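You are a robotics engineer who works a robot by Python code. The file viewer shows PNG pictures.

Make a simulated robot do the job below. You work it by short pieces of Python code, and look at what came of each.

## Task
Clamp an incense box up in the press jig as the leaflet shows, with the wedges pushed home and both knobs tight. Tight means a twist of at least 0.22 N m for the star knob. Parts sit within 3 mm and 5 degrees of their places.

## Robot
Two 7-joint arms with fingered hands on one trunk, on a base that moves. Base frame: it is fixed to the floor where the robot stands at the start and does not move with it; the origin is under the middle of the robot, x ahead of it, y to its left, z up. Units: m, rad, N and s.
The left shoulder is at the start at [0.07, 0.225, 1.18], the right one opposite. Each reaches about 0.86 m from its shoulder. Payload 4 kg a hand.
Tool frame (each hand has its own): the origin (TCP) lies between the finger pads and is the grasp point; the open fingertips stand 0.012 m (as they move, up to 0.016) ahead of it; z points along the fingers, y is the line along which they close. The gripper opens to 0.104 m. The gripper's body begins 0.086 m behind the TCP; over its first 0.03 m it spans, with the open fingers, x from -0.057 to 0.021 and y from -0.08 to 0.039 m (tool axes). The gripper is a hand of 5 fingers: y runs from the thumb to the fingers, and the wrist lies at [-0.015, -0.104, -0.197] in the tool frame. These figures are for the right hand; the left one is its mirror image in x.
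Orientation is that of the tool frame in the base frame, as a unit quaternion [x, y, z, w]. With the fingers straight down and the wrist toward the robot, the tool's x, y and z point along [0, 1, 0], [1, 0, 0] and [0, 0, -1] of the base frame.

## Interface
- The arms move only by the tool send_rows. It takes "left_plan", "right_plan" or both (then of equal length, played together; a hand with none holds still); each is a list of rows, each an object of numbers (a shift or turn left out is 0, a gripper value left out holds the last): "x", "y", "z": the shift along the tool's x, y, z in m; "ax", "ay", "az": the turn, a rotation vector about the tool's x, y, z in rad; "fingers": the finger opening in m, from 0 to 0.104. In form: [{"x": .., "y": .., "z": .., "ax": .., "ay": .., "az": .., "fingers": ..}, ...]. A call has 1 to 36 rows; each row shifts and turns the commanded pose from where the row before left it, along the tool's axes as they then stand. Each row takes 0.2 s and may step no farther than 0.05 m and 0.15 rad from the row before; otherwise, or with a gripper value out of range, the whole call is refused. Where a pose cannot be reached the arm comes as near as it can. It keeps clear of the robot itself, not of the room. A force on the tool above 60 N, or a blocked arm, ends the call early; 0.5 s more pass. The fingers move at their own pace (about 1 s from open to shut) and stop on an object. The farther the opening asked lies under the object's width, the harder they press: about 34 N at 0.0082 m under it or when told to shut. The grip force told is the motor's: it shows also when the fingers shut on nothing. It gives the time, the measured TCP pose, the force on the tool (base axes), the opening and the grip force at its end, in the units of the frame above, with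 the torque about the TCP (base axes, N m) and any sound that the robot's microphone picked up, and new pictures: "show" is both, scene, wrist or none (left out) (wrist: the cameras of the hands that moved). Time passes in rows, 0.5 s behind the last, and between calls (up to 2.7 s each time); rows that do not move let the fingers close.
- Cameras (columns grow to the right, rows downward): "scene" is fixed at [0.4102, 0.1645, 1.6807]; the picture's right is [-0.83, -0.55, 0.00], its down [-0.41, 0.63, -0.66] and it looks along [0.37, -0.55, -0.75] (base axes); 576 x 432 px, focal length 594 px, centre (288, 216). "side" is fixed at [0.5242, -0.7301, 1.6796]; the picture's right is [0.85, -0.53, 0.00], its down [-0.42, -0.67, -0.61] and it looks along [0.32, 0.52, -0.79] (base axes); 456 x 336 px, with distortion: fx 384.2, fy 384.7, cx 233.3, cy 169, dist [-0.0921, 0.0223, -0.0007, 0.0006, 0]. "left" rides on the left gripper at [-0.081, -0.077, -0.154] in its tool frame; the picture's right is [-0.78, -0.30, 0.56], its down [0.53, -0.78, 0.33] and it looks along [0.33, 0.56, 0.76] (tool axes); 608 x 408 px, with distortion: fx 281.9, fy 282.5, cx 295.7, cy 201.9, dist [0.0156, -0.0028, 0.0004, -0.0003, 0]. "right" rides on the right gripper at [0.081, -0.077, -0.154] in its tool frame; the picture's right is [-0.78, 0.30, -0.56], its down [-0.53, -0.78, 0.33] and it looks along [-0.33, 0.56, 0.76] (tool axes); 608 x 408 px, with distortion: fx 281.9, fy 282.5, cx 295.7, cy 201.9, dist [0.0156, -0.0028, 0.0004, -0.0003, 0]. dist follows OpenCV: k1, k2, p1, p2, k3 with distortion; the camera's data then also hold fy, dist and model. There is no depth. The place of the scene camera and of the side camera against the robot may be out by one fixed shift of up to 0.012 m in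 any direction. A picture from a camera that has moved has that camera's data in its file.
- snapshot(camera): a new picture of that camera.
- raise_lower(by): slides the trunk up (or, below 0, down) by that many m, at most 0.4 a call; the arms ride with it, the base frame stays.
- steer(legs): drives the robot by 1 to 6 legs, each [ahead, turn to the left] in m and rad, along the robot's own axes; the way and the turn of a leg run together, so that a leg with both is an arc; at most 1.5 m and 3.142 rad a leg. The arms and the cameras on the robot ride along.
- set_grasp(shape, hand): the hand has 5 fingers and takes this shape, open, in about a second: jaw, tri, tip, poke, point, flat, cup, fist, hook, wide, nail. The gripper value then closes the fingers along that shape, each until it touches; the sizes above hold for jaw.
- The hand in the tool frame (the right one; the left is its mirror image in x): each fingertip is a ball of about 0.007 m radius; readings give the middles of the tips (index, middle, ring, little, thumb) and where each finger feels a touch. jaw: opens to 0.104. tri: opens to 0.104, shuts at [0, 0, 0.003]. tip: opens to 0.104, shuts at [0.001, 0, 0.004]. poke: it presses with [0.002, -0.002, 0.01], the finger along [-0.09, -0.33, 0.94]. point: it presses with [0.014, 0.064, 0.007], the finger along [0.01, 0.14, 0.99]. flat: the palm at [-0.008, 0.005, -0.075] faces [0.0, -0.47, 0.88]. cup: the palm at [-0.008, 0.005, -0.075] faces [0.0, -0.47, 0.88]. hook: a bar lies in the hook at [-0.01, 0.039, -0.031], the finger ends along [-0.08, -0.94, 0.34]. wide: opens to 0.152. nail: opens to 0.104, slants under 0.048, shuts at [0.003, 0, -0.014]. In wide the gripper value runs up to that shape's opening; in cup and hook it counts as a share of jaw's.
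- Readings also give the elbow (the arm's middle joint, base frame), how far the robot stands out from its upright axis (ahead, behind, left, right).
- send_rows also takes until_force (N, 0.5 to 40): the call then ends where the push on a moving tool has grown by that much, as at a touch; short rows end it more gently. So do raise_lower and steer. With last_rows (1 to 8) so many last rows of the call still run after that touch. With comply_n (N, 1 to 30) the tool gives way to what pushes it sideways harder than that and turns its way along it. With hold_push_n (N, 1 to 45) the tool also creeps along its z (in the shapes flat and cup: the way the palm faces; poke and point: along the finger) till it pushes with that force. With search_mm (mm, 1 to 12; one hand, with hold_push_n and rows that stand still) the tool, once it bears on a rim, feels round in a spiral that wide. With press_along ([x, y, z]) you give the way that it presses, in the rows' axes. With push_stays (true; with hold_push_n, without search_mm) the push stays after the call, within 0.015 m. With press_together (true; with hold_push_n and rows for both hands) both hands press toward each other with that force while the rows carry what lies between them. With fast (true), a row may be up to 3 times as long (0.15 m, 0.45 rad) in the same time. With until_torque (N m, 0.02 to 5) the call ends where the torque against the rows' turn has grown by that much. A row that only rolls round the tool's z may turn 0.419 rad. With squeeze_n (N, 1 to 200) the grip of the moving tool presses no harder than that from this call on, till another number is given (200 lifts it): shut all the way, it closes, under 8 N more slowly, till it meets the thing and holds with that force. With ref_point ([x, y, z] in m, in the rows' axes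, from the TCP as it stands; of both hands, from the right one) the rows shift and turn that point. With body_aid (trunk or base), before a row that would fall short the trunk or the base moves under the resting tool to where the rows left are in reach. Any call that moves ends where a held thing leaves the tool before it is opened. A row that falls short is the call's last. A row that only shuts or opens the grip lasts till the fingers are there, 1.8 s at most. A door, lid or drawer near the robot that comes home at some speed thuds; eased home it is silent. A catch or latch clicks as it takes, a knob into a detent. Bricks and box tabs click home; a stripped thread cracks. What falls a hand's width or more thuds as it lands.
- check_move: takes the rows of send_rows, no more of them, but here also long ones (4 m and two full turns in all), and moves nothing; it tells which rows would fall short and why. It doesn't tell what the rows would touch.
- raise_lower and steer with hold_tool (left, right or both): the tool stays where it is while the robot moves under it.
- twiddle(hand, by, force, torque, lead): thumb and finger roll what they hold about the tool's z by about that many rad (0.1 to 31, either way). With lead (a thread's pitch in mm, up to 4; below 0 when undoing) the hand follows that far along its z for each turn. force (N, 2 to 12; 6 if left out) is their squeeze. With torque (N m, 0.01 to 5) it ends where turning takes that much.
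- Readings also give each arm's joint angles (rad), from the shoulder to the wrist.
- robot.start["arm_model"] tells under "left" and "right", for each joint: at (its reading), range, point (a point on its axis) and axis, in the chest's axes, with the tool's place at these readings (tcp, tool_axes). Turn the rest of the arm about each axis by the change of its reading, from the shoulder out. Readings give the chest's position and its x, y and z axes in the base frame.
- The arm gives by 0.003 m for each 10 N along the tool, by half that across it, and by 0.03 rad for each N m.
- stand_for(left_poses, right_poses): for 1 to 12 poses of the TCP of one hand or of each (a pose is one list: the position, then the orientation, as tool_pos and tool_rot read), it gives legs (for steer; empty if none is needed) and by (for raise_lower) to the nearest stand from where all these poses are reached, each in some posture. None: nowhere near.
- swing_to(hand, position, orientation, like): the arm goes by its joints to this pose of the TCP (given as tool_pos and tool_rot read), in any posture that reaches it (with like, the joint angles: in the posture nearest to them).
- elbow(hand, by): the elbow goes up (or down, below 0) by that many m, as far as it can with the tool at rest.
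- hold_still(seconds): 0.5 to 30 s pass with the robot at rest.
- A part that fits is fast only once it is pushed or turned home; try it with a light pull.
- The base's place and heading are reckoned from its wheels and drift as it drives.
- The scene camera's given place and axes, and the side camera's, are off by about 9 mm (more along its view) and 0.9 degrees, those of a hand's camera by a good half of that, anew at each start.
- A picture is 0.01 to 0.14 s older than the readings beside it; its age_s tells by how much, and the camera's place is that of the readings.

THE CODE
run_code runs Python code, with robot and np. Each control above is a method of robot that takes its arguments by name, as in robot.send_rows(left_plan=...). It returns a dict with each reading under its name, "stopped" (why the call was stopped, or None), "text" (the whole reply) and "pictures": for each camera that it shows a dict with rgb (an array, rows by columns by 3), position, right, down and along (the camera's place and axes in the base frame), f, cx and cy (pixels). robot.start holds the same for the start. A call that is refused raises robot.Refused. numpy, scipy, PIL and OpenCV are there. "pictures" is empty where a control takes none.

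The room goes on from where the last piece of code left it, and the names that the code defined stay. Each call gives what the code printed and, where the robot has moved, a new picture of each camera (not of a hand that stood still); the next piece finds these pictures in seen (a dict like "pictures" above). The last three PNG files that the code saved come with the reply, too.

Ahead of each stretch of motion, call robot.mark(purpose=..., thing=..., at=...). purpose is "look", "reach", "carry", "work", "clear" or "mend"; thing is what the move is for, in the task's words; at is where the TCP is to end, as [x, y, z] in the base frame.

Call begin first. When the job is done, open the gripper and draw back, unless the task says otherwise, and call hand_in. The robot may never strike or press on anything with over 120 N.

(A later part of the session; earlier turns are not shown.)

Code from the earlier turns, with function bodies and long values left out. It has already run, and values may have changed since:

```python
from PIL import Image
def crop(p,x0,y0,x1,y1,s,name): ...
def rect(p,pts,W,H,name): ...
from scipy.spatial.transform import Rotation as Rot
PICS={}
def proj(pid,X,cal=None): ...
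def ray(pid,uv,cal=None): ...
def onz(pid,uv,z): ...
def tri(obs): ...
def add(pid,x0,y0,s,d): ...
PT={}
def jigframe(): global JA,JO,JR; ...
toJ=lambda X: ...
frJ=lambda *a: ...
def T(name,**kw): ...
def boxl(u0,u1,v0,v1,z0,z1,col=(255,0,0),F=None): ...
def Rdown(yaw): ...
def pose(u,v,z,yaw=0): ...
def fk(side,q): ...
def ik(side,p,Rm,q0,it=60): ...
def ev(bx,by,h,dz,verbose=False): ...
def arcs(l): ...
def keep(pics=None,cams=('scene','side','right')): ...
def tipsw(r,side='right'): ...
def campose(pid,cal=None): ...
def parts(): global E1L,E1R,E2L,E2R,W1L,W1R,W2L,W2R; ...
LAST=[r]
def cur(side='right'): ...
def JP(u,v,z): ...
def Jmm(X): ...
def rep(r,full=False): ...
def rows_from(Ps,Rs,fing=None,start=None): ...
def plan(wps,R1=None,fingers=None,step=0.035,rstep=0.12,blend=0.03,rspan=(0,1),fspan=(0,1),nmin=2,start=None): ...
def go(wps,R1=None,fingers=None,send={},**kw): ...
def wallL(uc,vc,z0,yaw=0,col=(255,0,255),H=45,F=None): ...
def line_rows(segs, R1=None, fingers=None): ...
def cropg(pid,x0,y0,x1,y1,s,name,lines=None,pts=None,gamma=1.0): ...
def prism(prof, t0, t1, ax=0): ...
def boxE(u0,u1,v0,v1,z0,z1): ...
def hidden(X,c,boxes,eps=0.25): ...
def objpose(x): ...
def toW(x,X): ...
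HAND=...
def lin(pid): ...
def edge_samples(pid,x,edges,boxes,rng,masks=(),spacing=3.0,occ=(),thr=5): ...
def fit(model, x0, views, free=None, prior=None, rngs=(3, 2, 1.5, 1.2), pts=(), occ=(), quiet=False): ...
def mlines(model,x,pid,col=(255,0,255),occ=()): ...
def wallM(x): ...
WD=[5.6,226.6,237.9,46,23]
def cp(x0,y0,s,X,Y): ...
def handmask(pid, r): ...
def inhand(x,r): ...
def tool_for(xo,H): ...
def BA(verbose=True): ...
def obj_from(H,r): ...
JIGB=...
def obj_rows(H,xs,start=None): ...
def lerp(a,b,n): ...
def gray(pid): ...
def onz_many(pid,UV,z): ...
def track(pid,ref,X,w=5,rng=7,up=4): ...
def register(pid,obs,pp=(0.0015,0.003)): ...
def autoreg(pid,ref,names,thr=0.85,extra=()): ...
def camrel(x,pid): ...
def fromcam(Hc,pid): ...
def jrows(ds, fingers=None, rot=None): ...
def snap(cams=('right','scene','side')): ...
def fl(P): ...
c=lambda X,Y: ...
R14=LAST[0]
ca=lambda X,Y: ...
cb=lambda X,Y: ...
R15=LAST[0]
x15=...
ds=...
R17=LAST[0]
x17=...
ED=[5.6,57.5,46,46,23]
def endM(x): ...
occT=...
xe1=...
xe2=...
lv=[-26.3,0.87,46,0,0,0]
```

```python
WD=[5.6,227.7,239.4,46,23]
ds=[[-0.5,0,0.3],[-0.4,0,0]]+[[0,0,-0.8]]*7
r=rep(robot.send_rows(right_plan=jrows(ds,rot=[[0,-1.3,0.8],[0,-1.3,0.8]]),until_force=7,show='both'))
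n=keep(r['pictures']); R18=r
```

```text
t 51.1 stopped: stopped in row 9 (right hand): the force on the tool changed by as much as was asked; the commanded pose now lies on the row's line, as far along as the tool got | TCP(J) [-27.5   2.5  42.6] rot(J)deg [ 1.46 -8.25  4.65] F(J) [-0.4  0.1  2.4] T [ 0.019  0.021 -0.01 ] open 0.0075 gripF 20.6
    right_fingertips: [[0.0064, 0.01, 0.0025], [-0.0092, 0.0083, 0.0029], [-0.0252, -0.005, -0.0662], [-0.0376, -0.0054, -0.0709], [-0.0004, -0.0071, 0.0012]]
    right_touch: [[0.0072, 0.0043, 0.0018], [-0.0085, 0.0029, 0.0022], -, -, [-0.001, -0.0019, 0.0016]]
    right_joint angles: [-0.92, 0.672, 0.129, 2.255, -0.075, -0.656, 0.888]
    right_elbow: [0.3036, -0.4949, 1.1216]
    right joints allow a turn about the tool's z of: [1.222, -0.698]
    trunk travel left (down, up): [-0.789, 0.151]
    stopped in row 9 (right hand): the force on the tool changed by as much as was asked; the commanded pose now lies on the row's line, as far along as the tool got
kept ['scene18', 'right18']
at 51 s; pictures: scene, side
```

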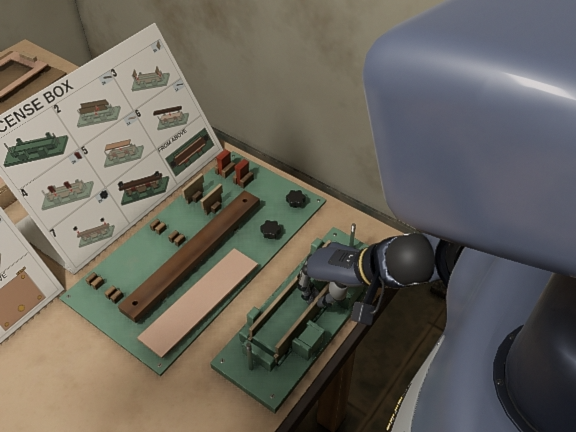

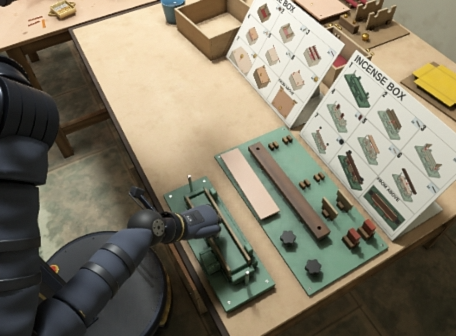

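```python
PICS['side18']=('side',seen['side'])
autoreg('right18','right17',['SL','J4','BLL','BLR','J1','J2'])
x18=fit(wallM,[-26.3,0.4,46,0,0,0],{'right18':[HAND],'scene18':[handmask('scene18',R18)],'side18':[handmask('side18',R18)]},rngs=(2.5,1.5,1.2),prior=[1,1,2,1,2,2],occ=JIGB+[(-35,-29.5,-120,120,-1,5)])
x18f=fit(wallM,[26.3,0.4,46,0,0,0],{'right18':[HAND],'scene18':[handmask('scene18',R18)],'side18':[handmask('side18',R18)]},rngs=(2.5,1.5,1.2),prior=[1,1,2,1,2,2],occ=JIGB+[(-29,-23.5,-114,114,0,46)])
lv=[-26.3,0.4,45.5,0,0,0]
cropg('right18',330,270,430,350,16,'b.png',lines=mlines(wallM,lv,'right18',occ=JIGB),gamma=0.6)
a=np.hstack([PICS[p][1]['rgb'][250:295,210:260] for p in('side17','side18')]); Image.fromarray(a).resize((1600,720),Image.LANCZOS).save('a.png')
```

```text
[('J4', 0.92), ('BLL', 0.99), ('BLR', 0.98)]
reg right18 shift(J,mm) [-0.4 -0.3  1.6] rot mrad [-0.2  1.8 -2.3] res [0.1 0.1 0.1]
fit [-26.62   0.27  45.91  -0.48  -0.52  -0.16] 
   sd [0.13 0.21 0.19 0.14 0.39 0.1 ] {'right18': 144, 'scene18': 34, 'side18': 19} med res px 0.07
fit [25.82  0.29 46.35 -0.18 -2.19 -0.08] 
   sd [0.16 0.14 0.23 0.17 1.04 0.13] {'right18': 97, 'scene18': 45, 'side18': 40} med res px 0.06
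at 51 s; pictures: b.png, a.png
```

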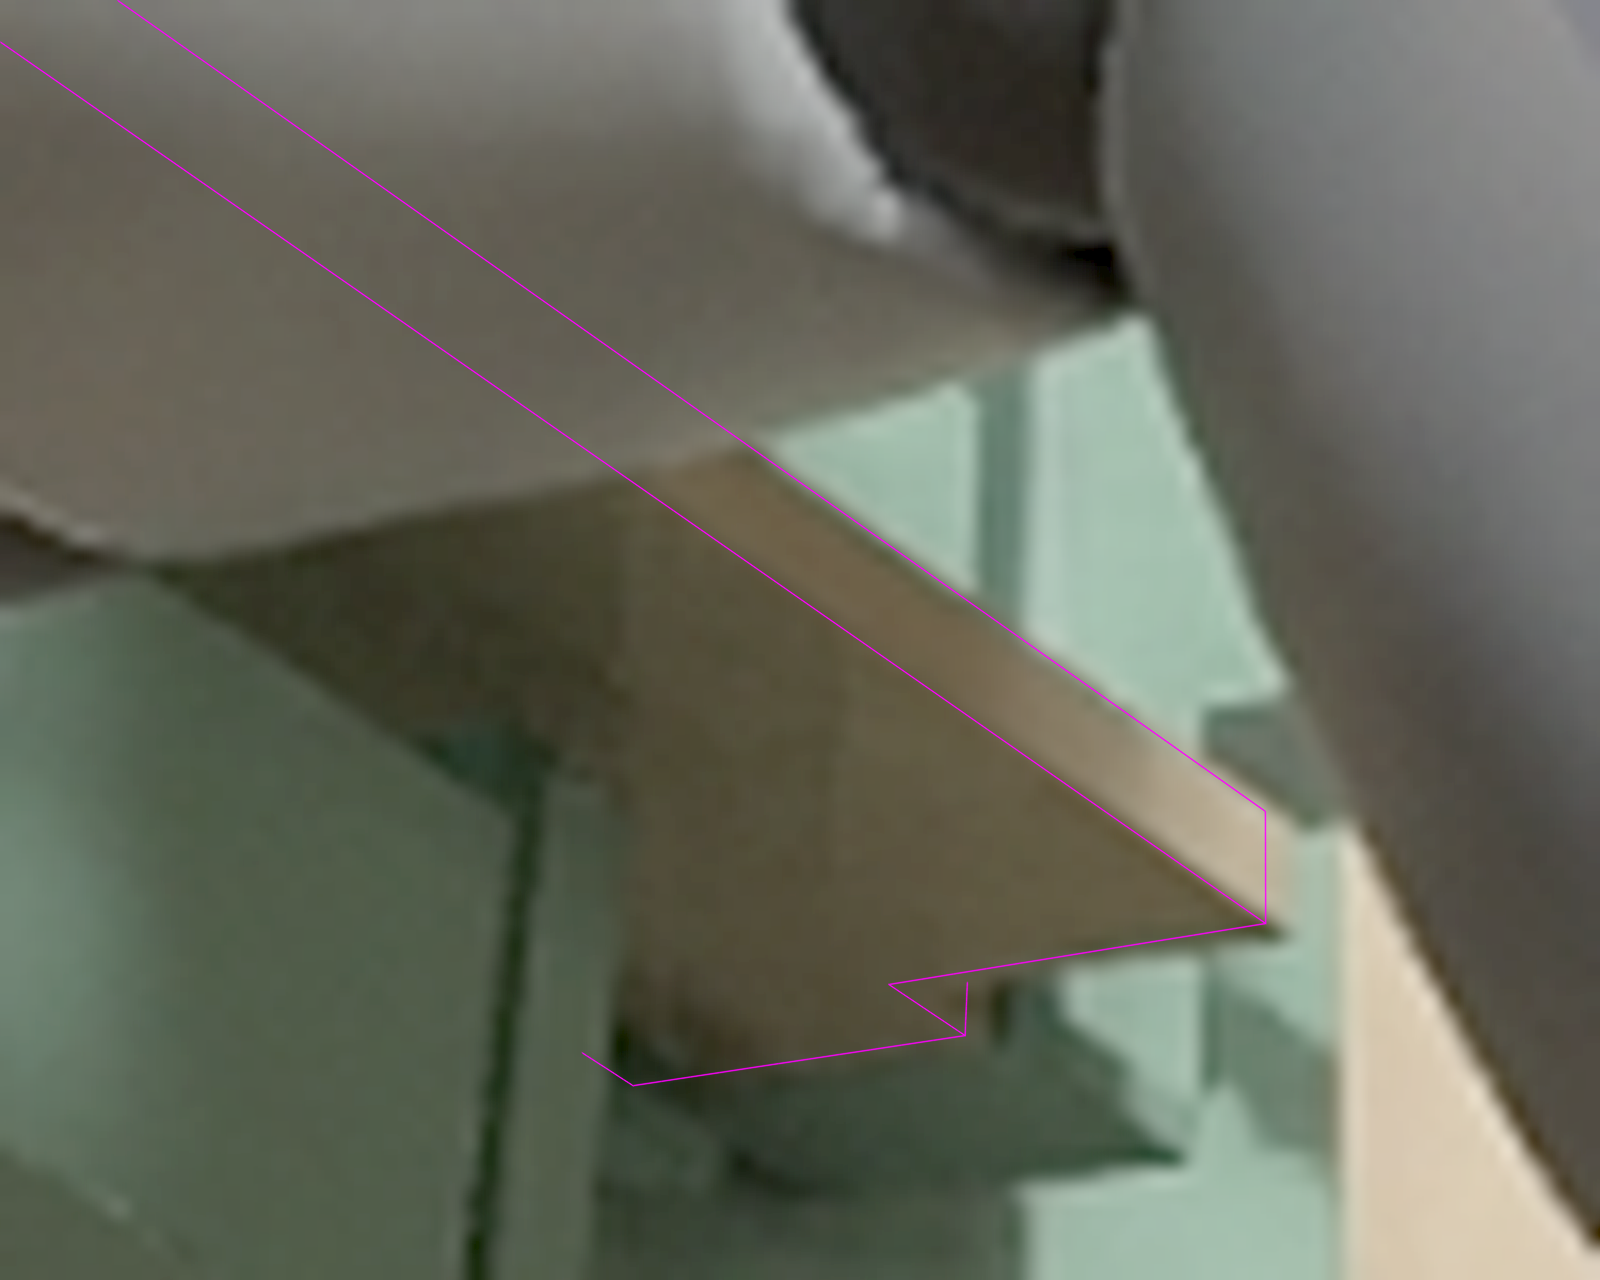

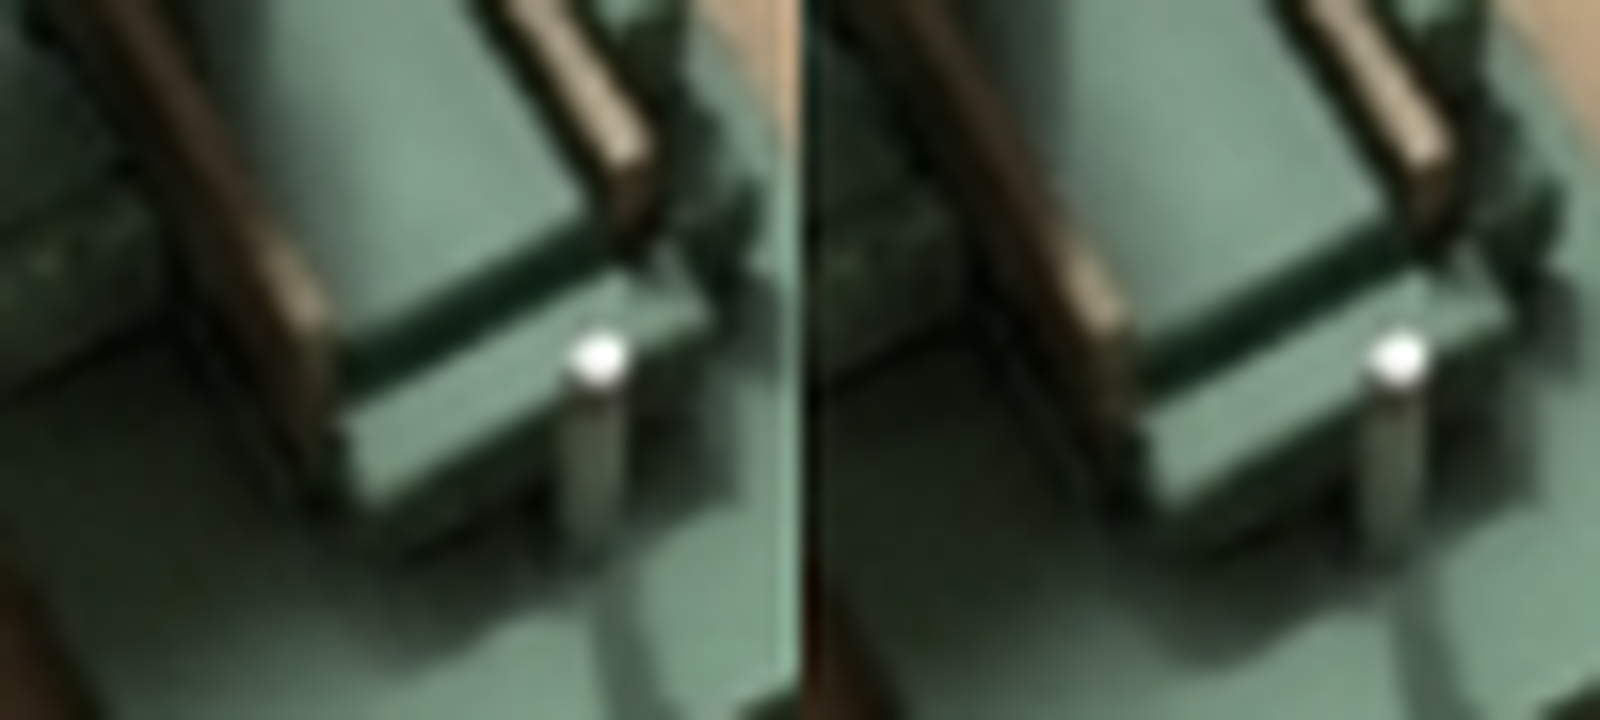

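```python
def intool(X,r):
    return (np.array(X)-r['right_tool_pos'])@Rot.from_quat(r['right_tool_rot']).as_matrix()*1000
for nm,a,b in [('idx DIP',(1010,497),(785,212)),('idx PIP',(1118,378),(728,85)),('thumb IP',(995,760),(1010,275))]:
    o=[('right14',cp(90,110,5,*a)),('scene14',cp(235,260,11,*b))]; X=tri(o); print(nm,np.round(intool(X,R14),1),[round(float(np.linalg.norm(proj(p,X)[0]-u)),1) for p,u in o])
def toolgrid(r,x,col):
    R=Rot.from_quat(r['right_tool_rot']).as_matrix(); p=np.array(r['right_tool_pos']); F=lambda y,z:p+R@np.array([x,y,z])/1000; L=[]
    for y in range(-50,51,10): L.append((F(y,10),F(y,-70),col if y else (255,255,0)))
    for z in range(-70,11,10): L.append((F(-50,z),F(50,z),col if z else (255,255,0)))
    return L
cropg('right14',240,140,400,330,8,'a.png',lines=toolgrid(R14,8,(255,0,0)),gamma=0.7)
cropg('scene17',285,245,365,320,16,'b.png',lines=toolgrid(R17,4,(255,0,0)),gamma=0.6)
```

```text
idx DIP [13.7 20.6 -8.3] [1.0, 0.4]
idx PIP [ 12.8  33.3 -26.9] [1.9, 0.8]
thumb IP [-1.1 -9.8 -1.9] [2.4, 1.0]
at 51 s; pictures: a.png, b.png
```

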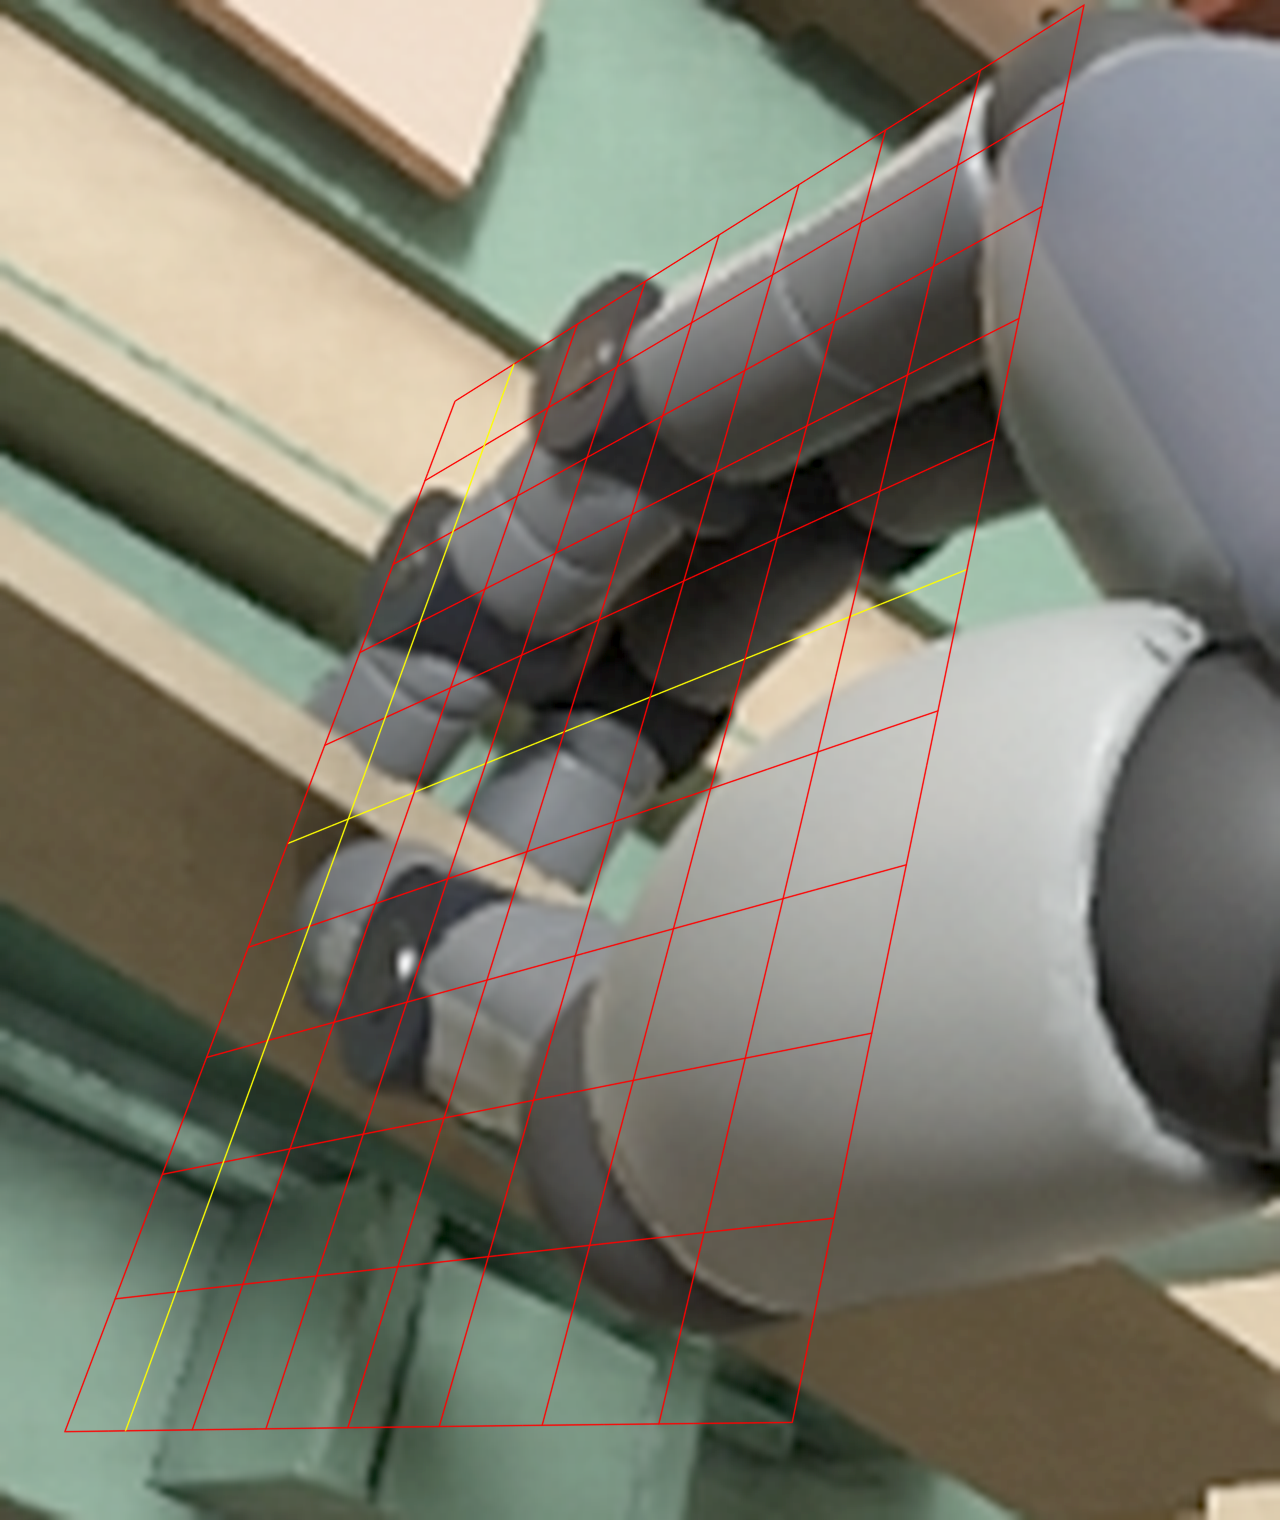

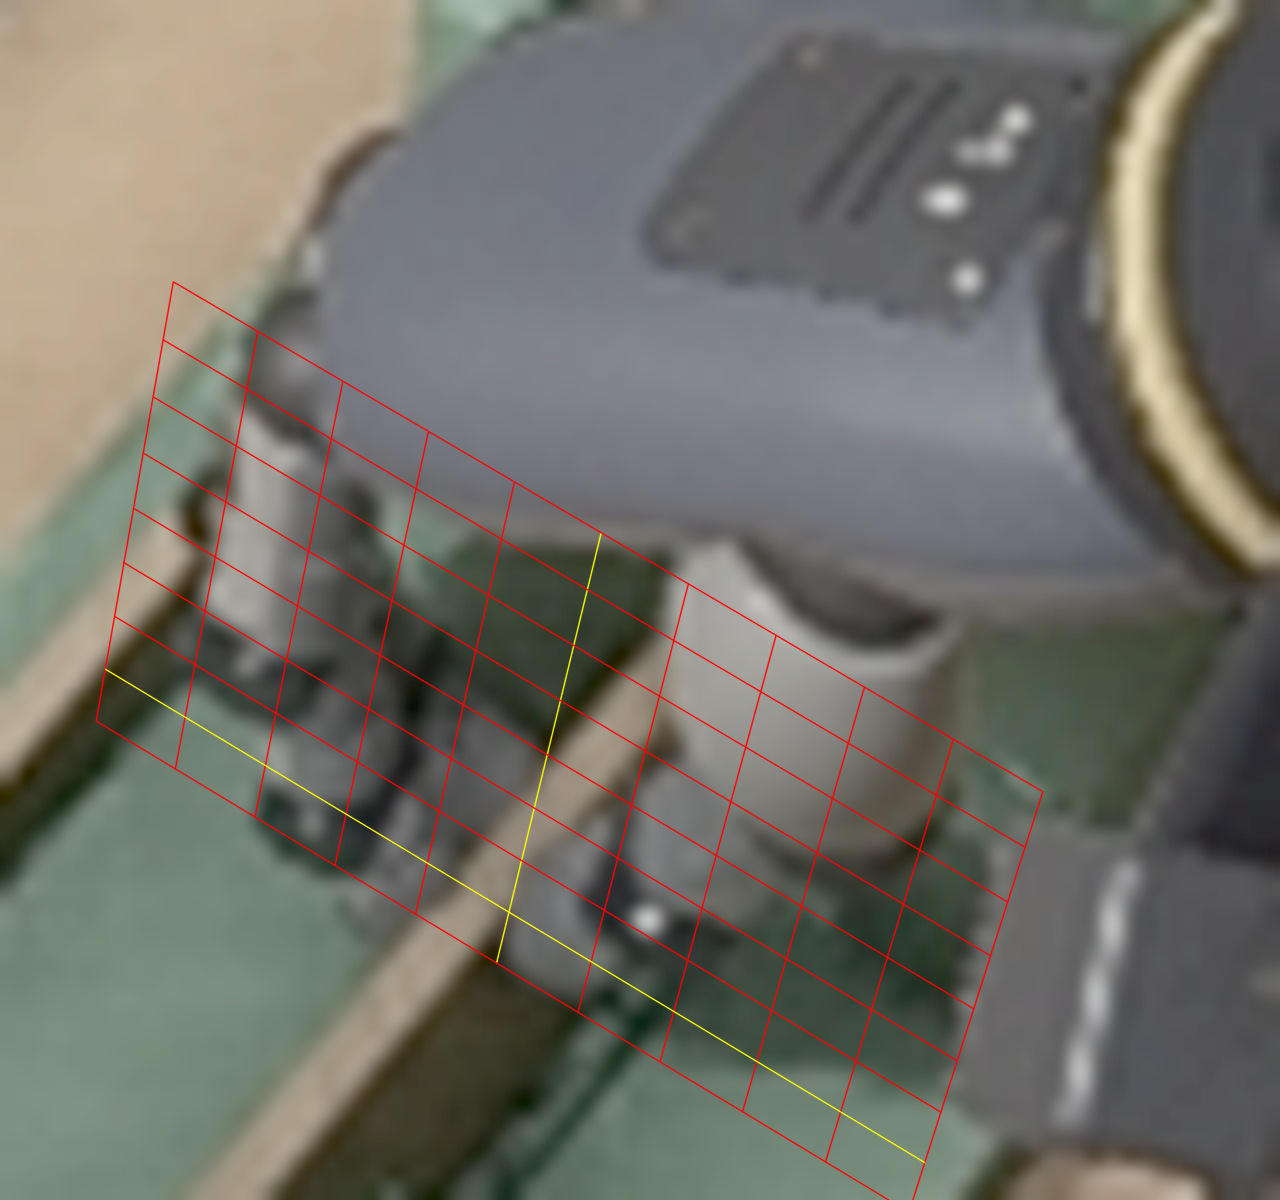

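```python
WALL2=x18.copy(); ED=[5.6,57.5,46.1,46,23]
j=Jmm(cur()[0])
robot.mark(purpose='clear',thing='second long wall',at=fl(JP(j[0],j[1],100)))
r=rep(robot.send_rows(right_plan=[dict(fingers=0.026)]))
def Rj(yaw=0,lean=0):  # lean toward tool +x, then yaw
    return Rot.from_rotvec([0,0,JA+np.radians(yaw)])*Rot.from_rotvec([-np.radians(lean),0,0])*Rot.from_matrix(np.array([[0,1,0],[1,0,0],[0,0,-1.]]).T)
robot.mark(purpose='reach',thing='first end wall',at=fl(JP(284.4,-76,31)))
rows=plan([JP(j[0],j[1],110),JP(284.4,-76,110),JP(284.4,-76,72)],Rj(0,22),step=0.04,blend=0.035,rspan=(0.15,0.9))
ck=robot.check_move(right_plan=rows); print(len(rows),ck['text'])
if ck['text'].startswith('every row'):
    r=rep(robot.send_rows(right_plan=rows))
```

```text
t 52.6 stopped: None | TCP(J) [-29.    2.7  42.2] rot(J)deg [ 1.54 -8.33  4.65] F(J) [ 0.1  0.2 -0.4] T [-0.01  0.01 -0.01] open 0.0261 gripF 0.1
    right_mean force: [-0.08, 0.25, 0.88]
    right_fingertips: [[0.0091, 0.0198, 0.0036], [-0.008, 0.0191, 0.0023], [-0.0256, -0.0075, -0.0576], [-0.0372, -0.0085, -0.0626], [-0.0002, -0.0199, 0.0035]]
    right_joint angles: [-0.92, 0.672, 0.127, 2.253, -0.077, -0.654, 0.888]
    right_elbow: [0.3036, -0.4949, 1.1216]
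    right joints allow a turn about the tool's z of: [1.222, -0.698]
    trunk travel left (down, up): [-0.789, 0.151]
15 every row is in reach
right fingertips at the last pose, as now bent (base frame): [[1.02, -0.404, 0.863], [1.019, -0.419, 0.87], [0.993, -0.411, 0.933], [0.992, -0.42, 0.942], [0.98, -0.41, 0.867]]
t 56.1 stopped: None | TCP(J) [285.8 -75.1  70.2] rot(J)deg [-21.69   0.23   0.32] F(J) [ 0.1  0.  -0.6] T [-0.009 -0.03  -0.04 ] open 0.0268 gripF 0.1
    right_fingertips: [[0.0091, 0.0198, 0.0036], [-0.008, 0.0202, 0.0034], [-0.0248, -0.0077, -0.056], [-0.0369, -0.0078, -0.0623], [0.0, -0.0208, 0.003]]
    right_joint angles: [0.403, 0.796, -0.419, 1.374, 0.253, -1.091, 0.442]
    right_elbow: [0.6014, -0.4429, 1.0813]
    right joints allow a turn about the tool's z of: [1.745, -1.571]
    trunk travel left (down, up): [-0.789, 0.151]
at 56 s; pictures: scene, right, side
```

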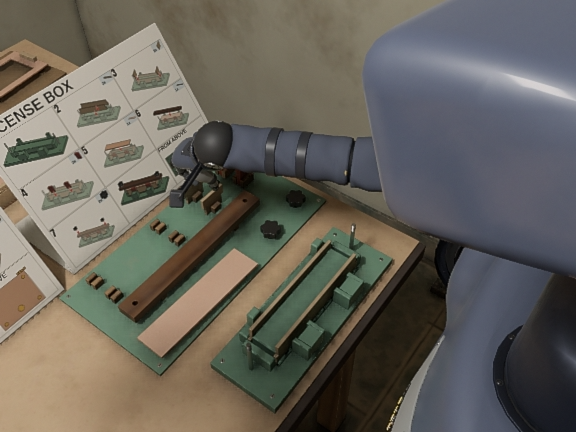

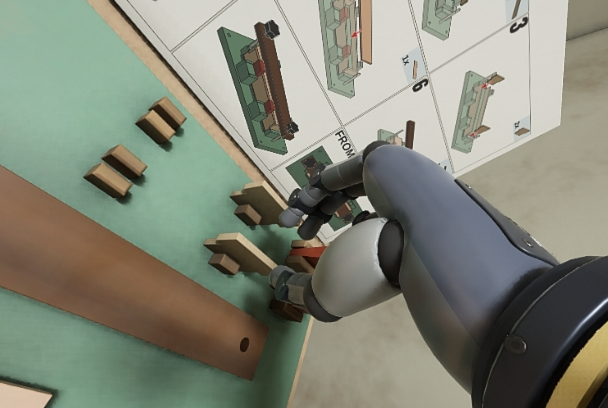

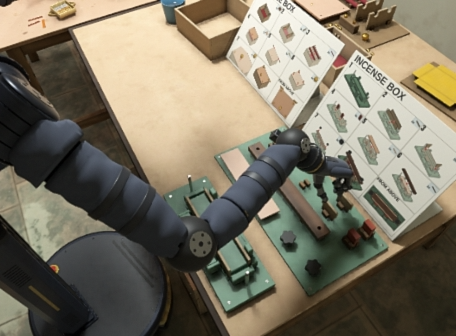

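```python
n=keep(); R19=LAST[0]
HANDM=[(262,270),(275,205),(290,185),(312,160),(362,135),(420,140),(608,250),(608,408),(440,408),(402,300),(335,325),(300,312),(268,300)]
xe=fit(endM,xe1[:6],{'right19':[HANDM]},rngs=(3,2,1.5,1.2),prior=[2,2,1,0.3,0.5,1],occ=occT[1:3])
xe_2=fit(endM,xe2[:6],{'right19':[HANDM]},rngs=(3,2,1.5,1.2),prior=[2,2,1,0.3,0.5,1],occ=occT[1:3])
cropg('right19',190,160,340,370,7,'a.png',lines=mlines(endM,xe,'right19')+mlines(endM,xe_2,'right19'),pts=[PT['HR']],gamma=0.7)
r=rep(robot.set_grasp(shape='tip',hand='right'))
```

```text
kept ['scene19', 'side19', 'right19']
fit [284.16 -85.27  36.04  -0.28  -0.3   -0.25] 
   sd [0.49 0.72 0.98 0.44 0.27 0.27] {'right19': 52} med res px 0.13
fit [334.4  -85.67  35.54  -0.19  -0.36  -0.54] 
   sd [0.67 0.65 0.85 0.38 0.34 0.43] {'right19': 42} med res px 0.12
t 57.0 stopped: None | TCP(J) [285.8 -75.5  70.5] rot(J)deg [-21.76  -0.01   0.32] F(J) [-0.1  0.5  0.1] T [0.02  0.011 0.   ] open 0.0972 gripF 0.1
    right_fingertips: [[0.0016, 0.0563, 0.0034], [-0.0089, -0.0037, -0.045], [-0.0248, -0.0077, -0.056], [-0.0369, -0.0078, -0.0623], [0.0011, -0.0594, 0.0019]]
    right_joint angles: [0.401, 0.796, -0.419, 1.374, 0.253, -1.091, 0.442]
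    right_elbow: [0.6028, -0.443, 1.0832]
    trunk travel left (down, up): [-0.789, 0.151]
at 57 s; pictures: scene, right, side, a.png
```

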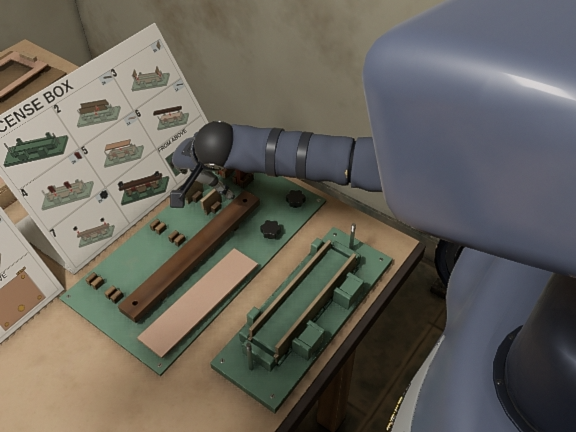

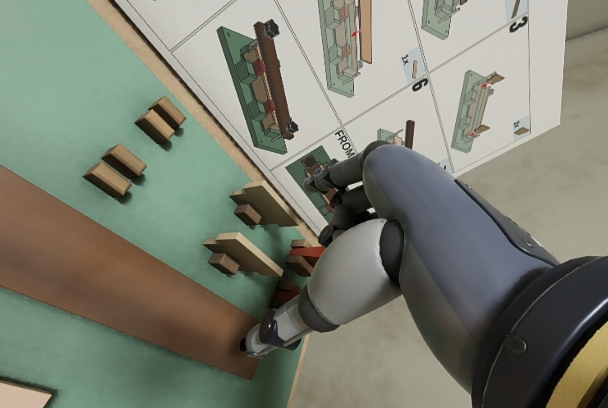

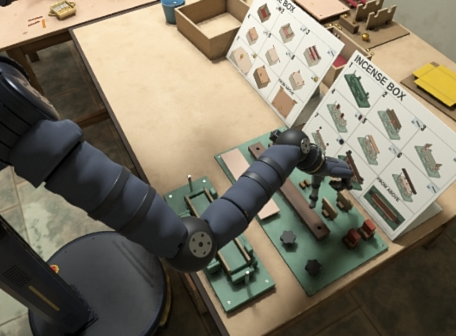

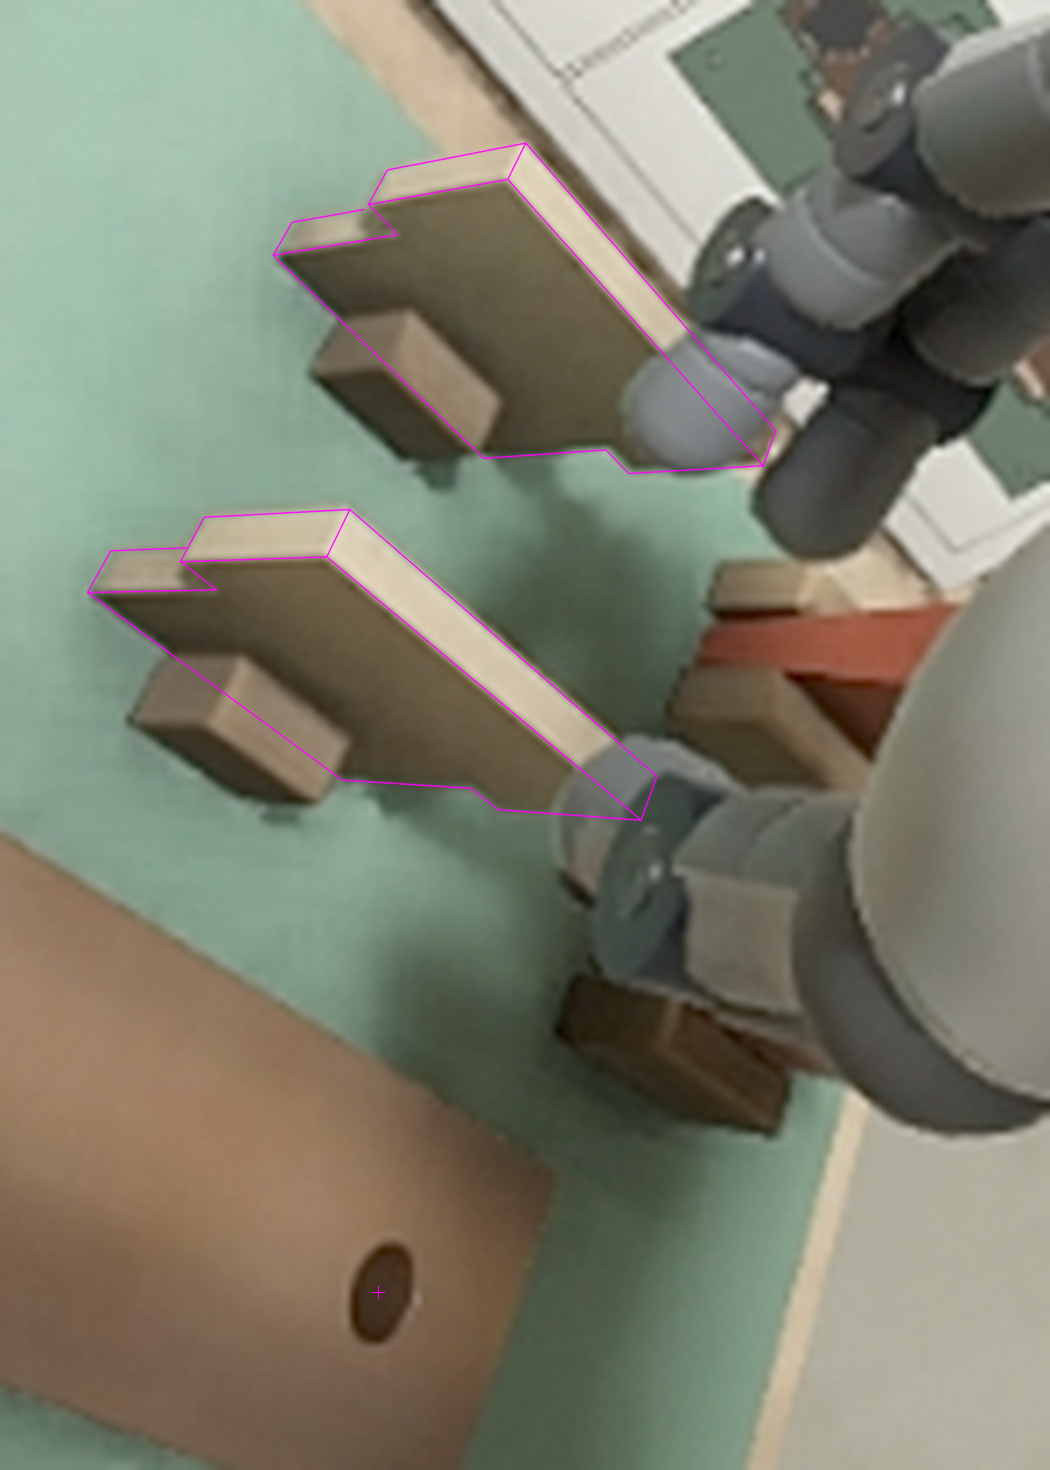

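```python
rows=line_rows([(JP(284.6,-75.7,58),0.0032),(JP(284.6,-75.7,38),0.008),(JP(284.6,-75.7,31.8),0.004)],Rj(0,22),fingers=0.022)
r=rep(robot.send_rows(right_plan=rows,show='both'))
n=keep(r['pictures']); R20=r
xe=fit(endM,xe,{'right20':[HANDM]},rngs=(3,2,1.5,1.2),prior=[2,2,1,0.3,0.5,1],occ=occT[1:3]); print(inhand(xe,r)[0]*1000)
cropg('right20',190,160,340,340,8,'a.png',lines=mlines(endM,xe,'right20'),pts=list(tipsw(r)),gamma=0.7)
```

```text
t 59.5 stopped: None | TCP(J) [285.1 -77.   32.7] rot(J)deg [-22.01  -0.1    0.07] F(J) [ 0.5  0.2 -0.1] T [-0.011  0.03   0.01 ] open 0.0195 gripF 0.0
    right_fingertips: [[-0.0002, 0.0174, 0.0034], [-0.0087, -0.0035, -0.0471], [-0.0248, -0.0077, -0.056], [-0.0355, -0.0088, -0.0621], [-0.0001, -0.0196, 0.0026]]
    right_joint angles: [0.386, 0.749, -0.436, 1.283, 0.192, -1.0, 0.468]
    right_elbow: [0.6027, -0.4319, 1.0703]
    right joints allow a turn about the tool's z of: [1.571, -1.396]
    trunk travel left (down, up): [-0.789, 0.151]
kept ['scene20', 'right20']
fit [283.9  -84.16  36.    -0.3   -0.15  -0.4 ] 
   sd [0.64 0.74 0.89 0.27 0.36 0.8 ] {'right20': 26} med res px 0.11
[-7.9085 -1.2222 -0.3331]
at 59 s; pictures: scene, right, side, a.png
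```

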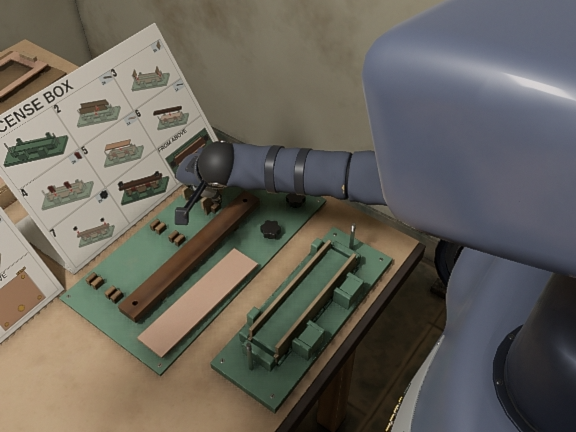

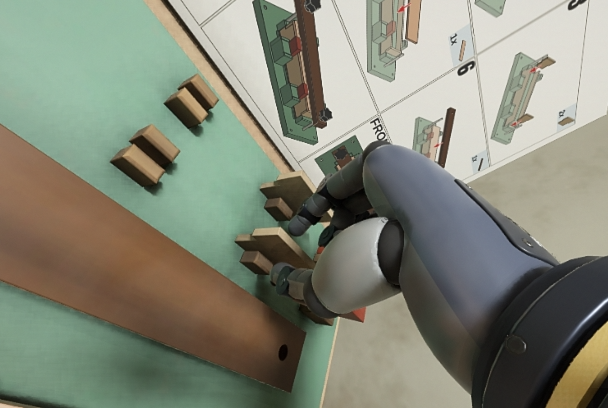

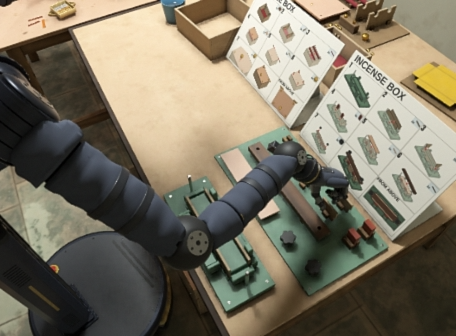

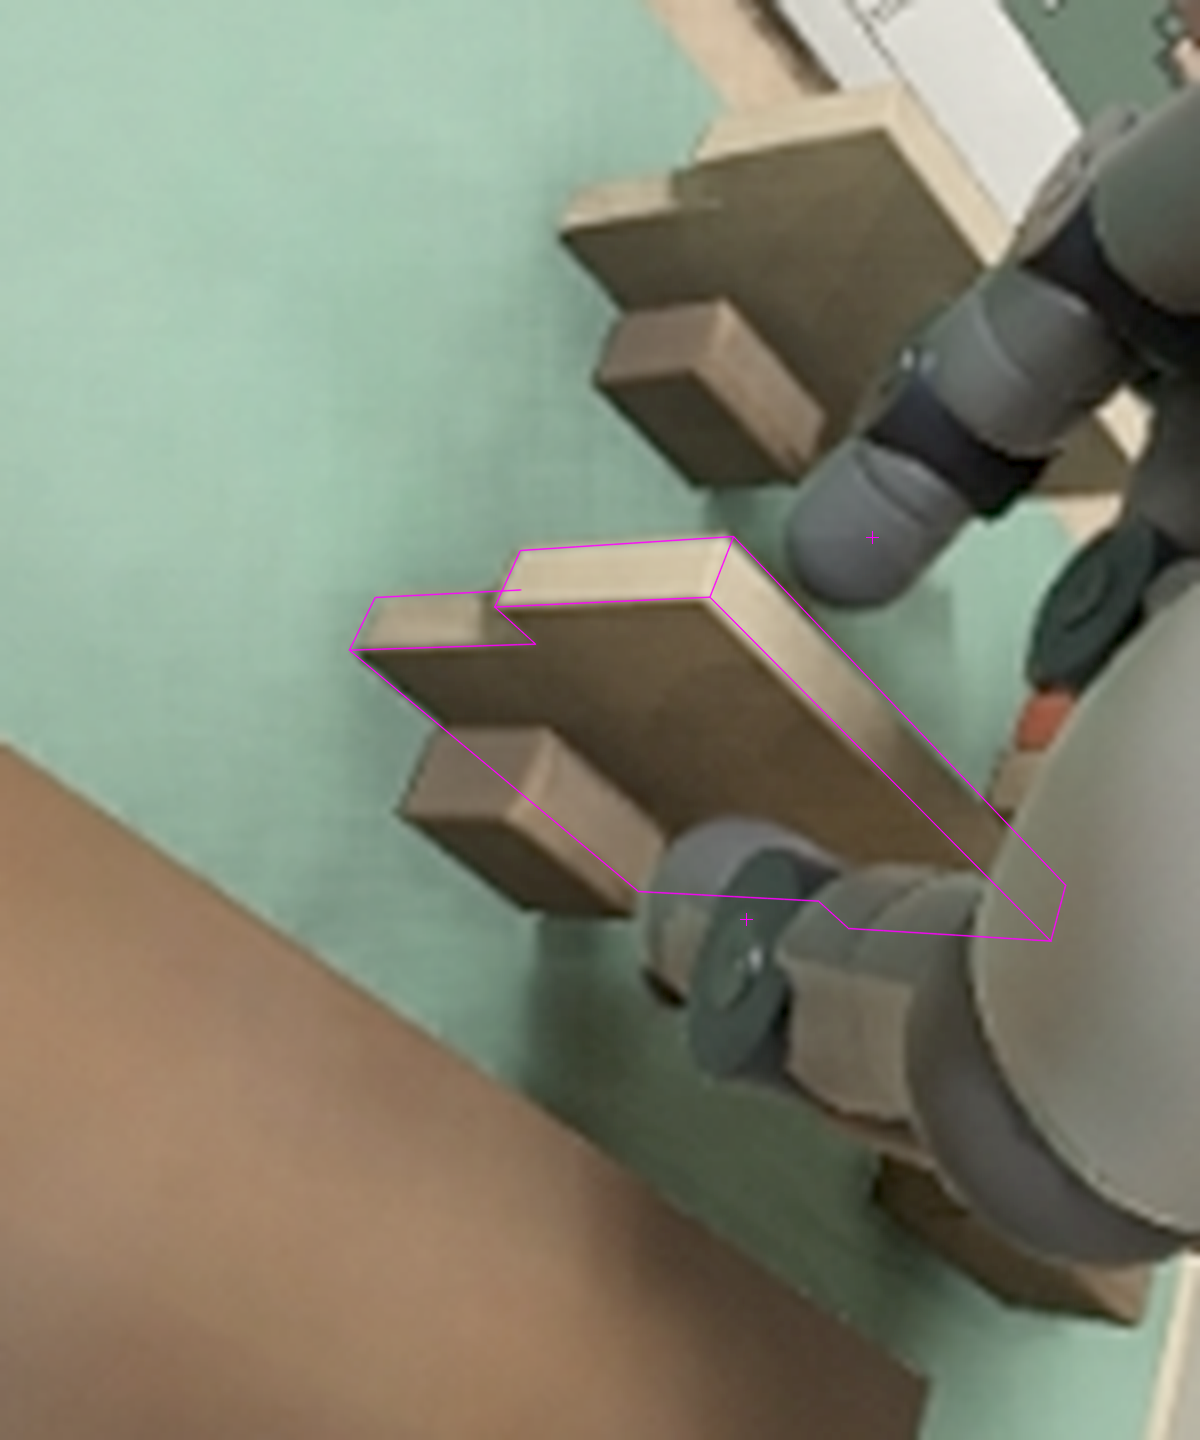

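```python
rows=jrows([[-0.3,2,-1]],fingers=0.010)+[dict(fingers=0.009),dict(fingers=0.0)]
r=rep(robot.send_rows(right_plan=rows,squeeze_n=16,show='both'))
n=keep(r['pictures']); R21=r
HANDT=[(268,262),(285,245),(283,225),(312,180),(330,160),(362,135),(420,140),(608,250),(608,408),(440,408),(402,300),(335,315),(300,302),(268,285)]
xe=fit(endM,xe,{'right21':[HANDT]},rngs=(3,2,1.5,1.2),prior=[1,1,1,1,2,3],occ=occT[1:3]); print(inhand(xe,r)[0]*1000)
cropg('right21',190,160,340,340,8,'a.png',lines=mlines(endM,xe,'right21'),pts=list(tipsw(r)),gamma=0.7)
```

```text
t 60.9 stopped: None | TCP(J) [283.9 -74.6  32.3] rot(J)deg [-22.09  -0.18   0.07] F(J) [ 0.4  0.3 -0.2] T [ 0.002 -0.05  -0.07 ] open 0.0075 gripF 16.2
    right_mean force: [0.44, 0.24, 0.08]
    right_fingertips: [[0.0064, 0.006, 0.0029], [-0.0095, -0.0042, -0.0543], [-0.0248, -0.0071, -0.0604], [-0.0365, -0.0074, -0.0667], [0.0006, -0.0092, 0.0022]]
    right_touch: [[0.0067, 0.0022, 0.0027], -, -, -, [0.0004, -0.0031, 0.0003]]
    right_joint angles: [0.386, 0.742, -0.436, 1.283, 0.185, -1.002, 0.473]
    right_elbow: [0.5995, -0.431, 1.0669]
    right joints allow a turn about the tool's z of: [1.571, -1.396]
    trunk travel left (down, up): [-0.789, 0.151]
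kept ['scene21', 'right21']
fit [283.53 -84.46  36.37  -0.16  -0.34   2.34] 
   sd [0.76 0.69 0.79 0.67 0.54 1.32] {'right21': 31} med res px 0.11
[-10.6571  -0.4029  -0.0352]
at 61 s; pictures: scene, right, side, a.png
```

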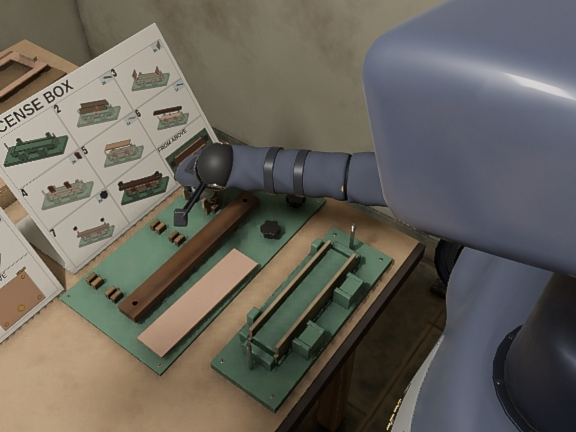

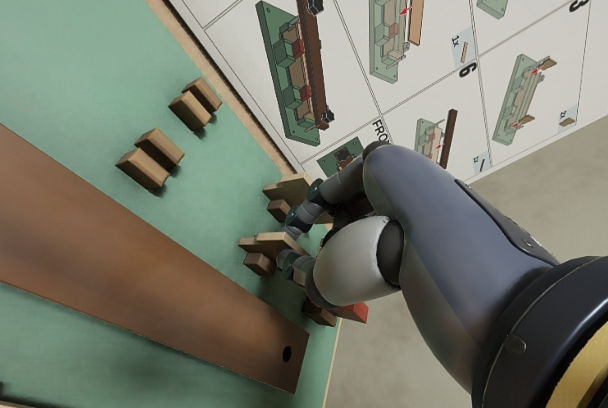

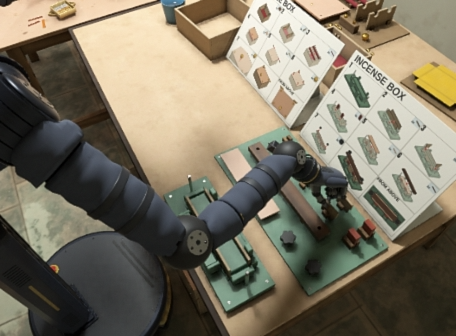

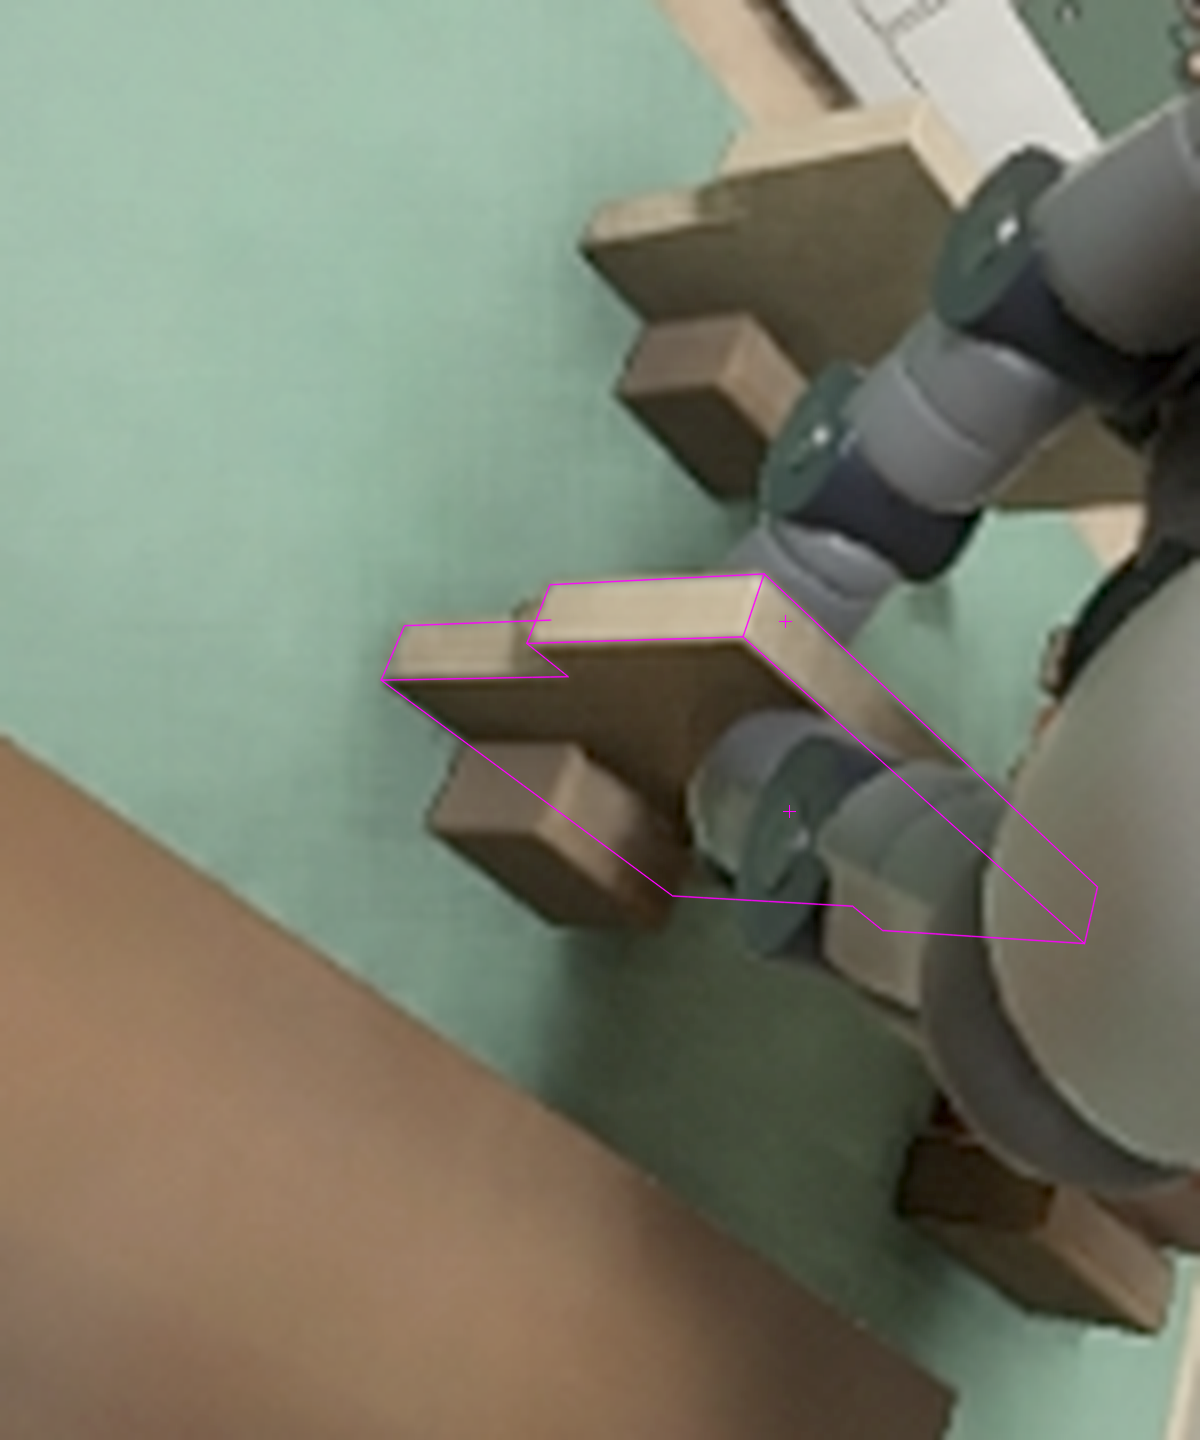

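```python
r=rep(robot.send_rows(right_plan=[dict(fingers=0.0)],squeeze_n=6,show='wrist'))
n=keep(r['pictures']); R22=r
cropg('right%d'%n,220,160,340,320,8,'a.png',pts=list(tipsw(r)),gamma=0.7)
```

```text
t 61.6 stopped: None | TCP(J) [283.6 -75.   32.3] rot(J)deg [-22.09  -0.18   0.23] F(J) [0.7 0.1 0.1] T [-0.02  -0.011 -0.01 ] open 0.0058 gripF 7.0
    right_mean force: [0.7, 0.02, -0.31]
    right_fingertips: [[0.0008, 0.0069, 0.0031], [-0.0084, -0.0025, -0.0585], [-0.0247, -0.0051, -0.0644], [-0.0366, -0.0058, -0.0688], [0.002, -0.0088, 0.0025]]
    right_touch: [[0.002, 0.0024, 0.0024], -, -, -, [0.0022, -0.0025, 0.0011]]
    right_joint angles: [0.386, 0.744, -0.436, 1.283, 0.187, -1.002, 0.471]
    right_elbow: [0.5995, -0.431, 1.0669]
    right joints allow a turn about the tool's z of: [1.571, -1.396]
    trunk travel left (down, up): [-0.789, 0.151]
kept ['right22']
at 62 s; pictures: scene, side, a.png
```

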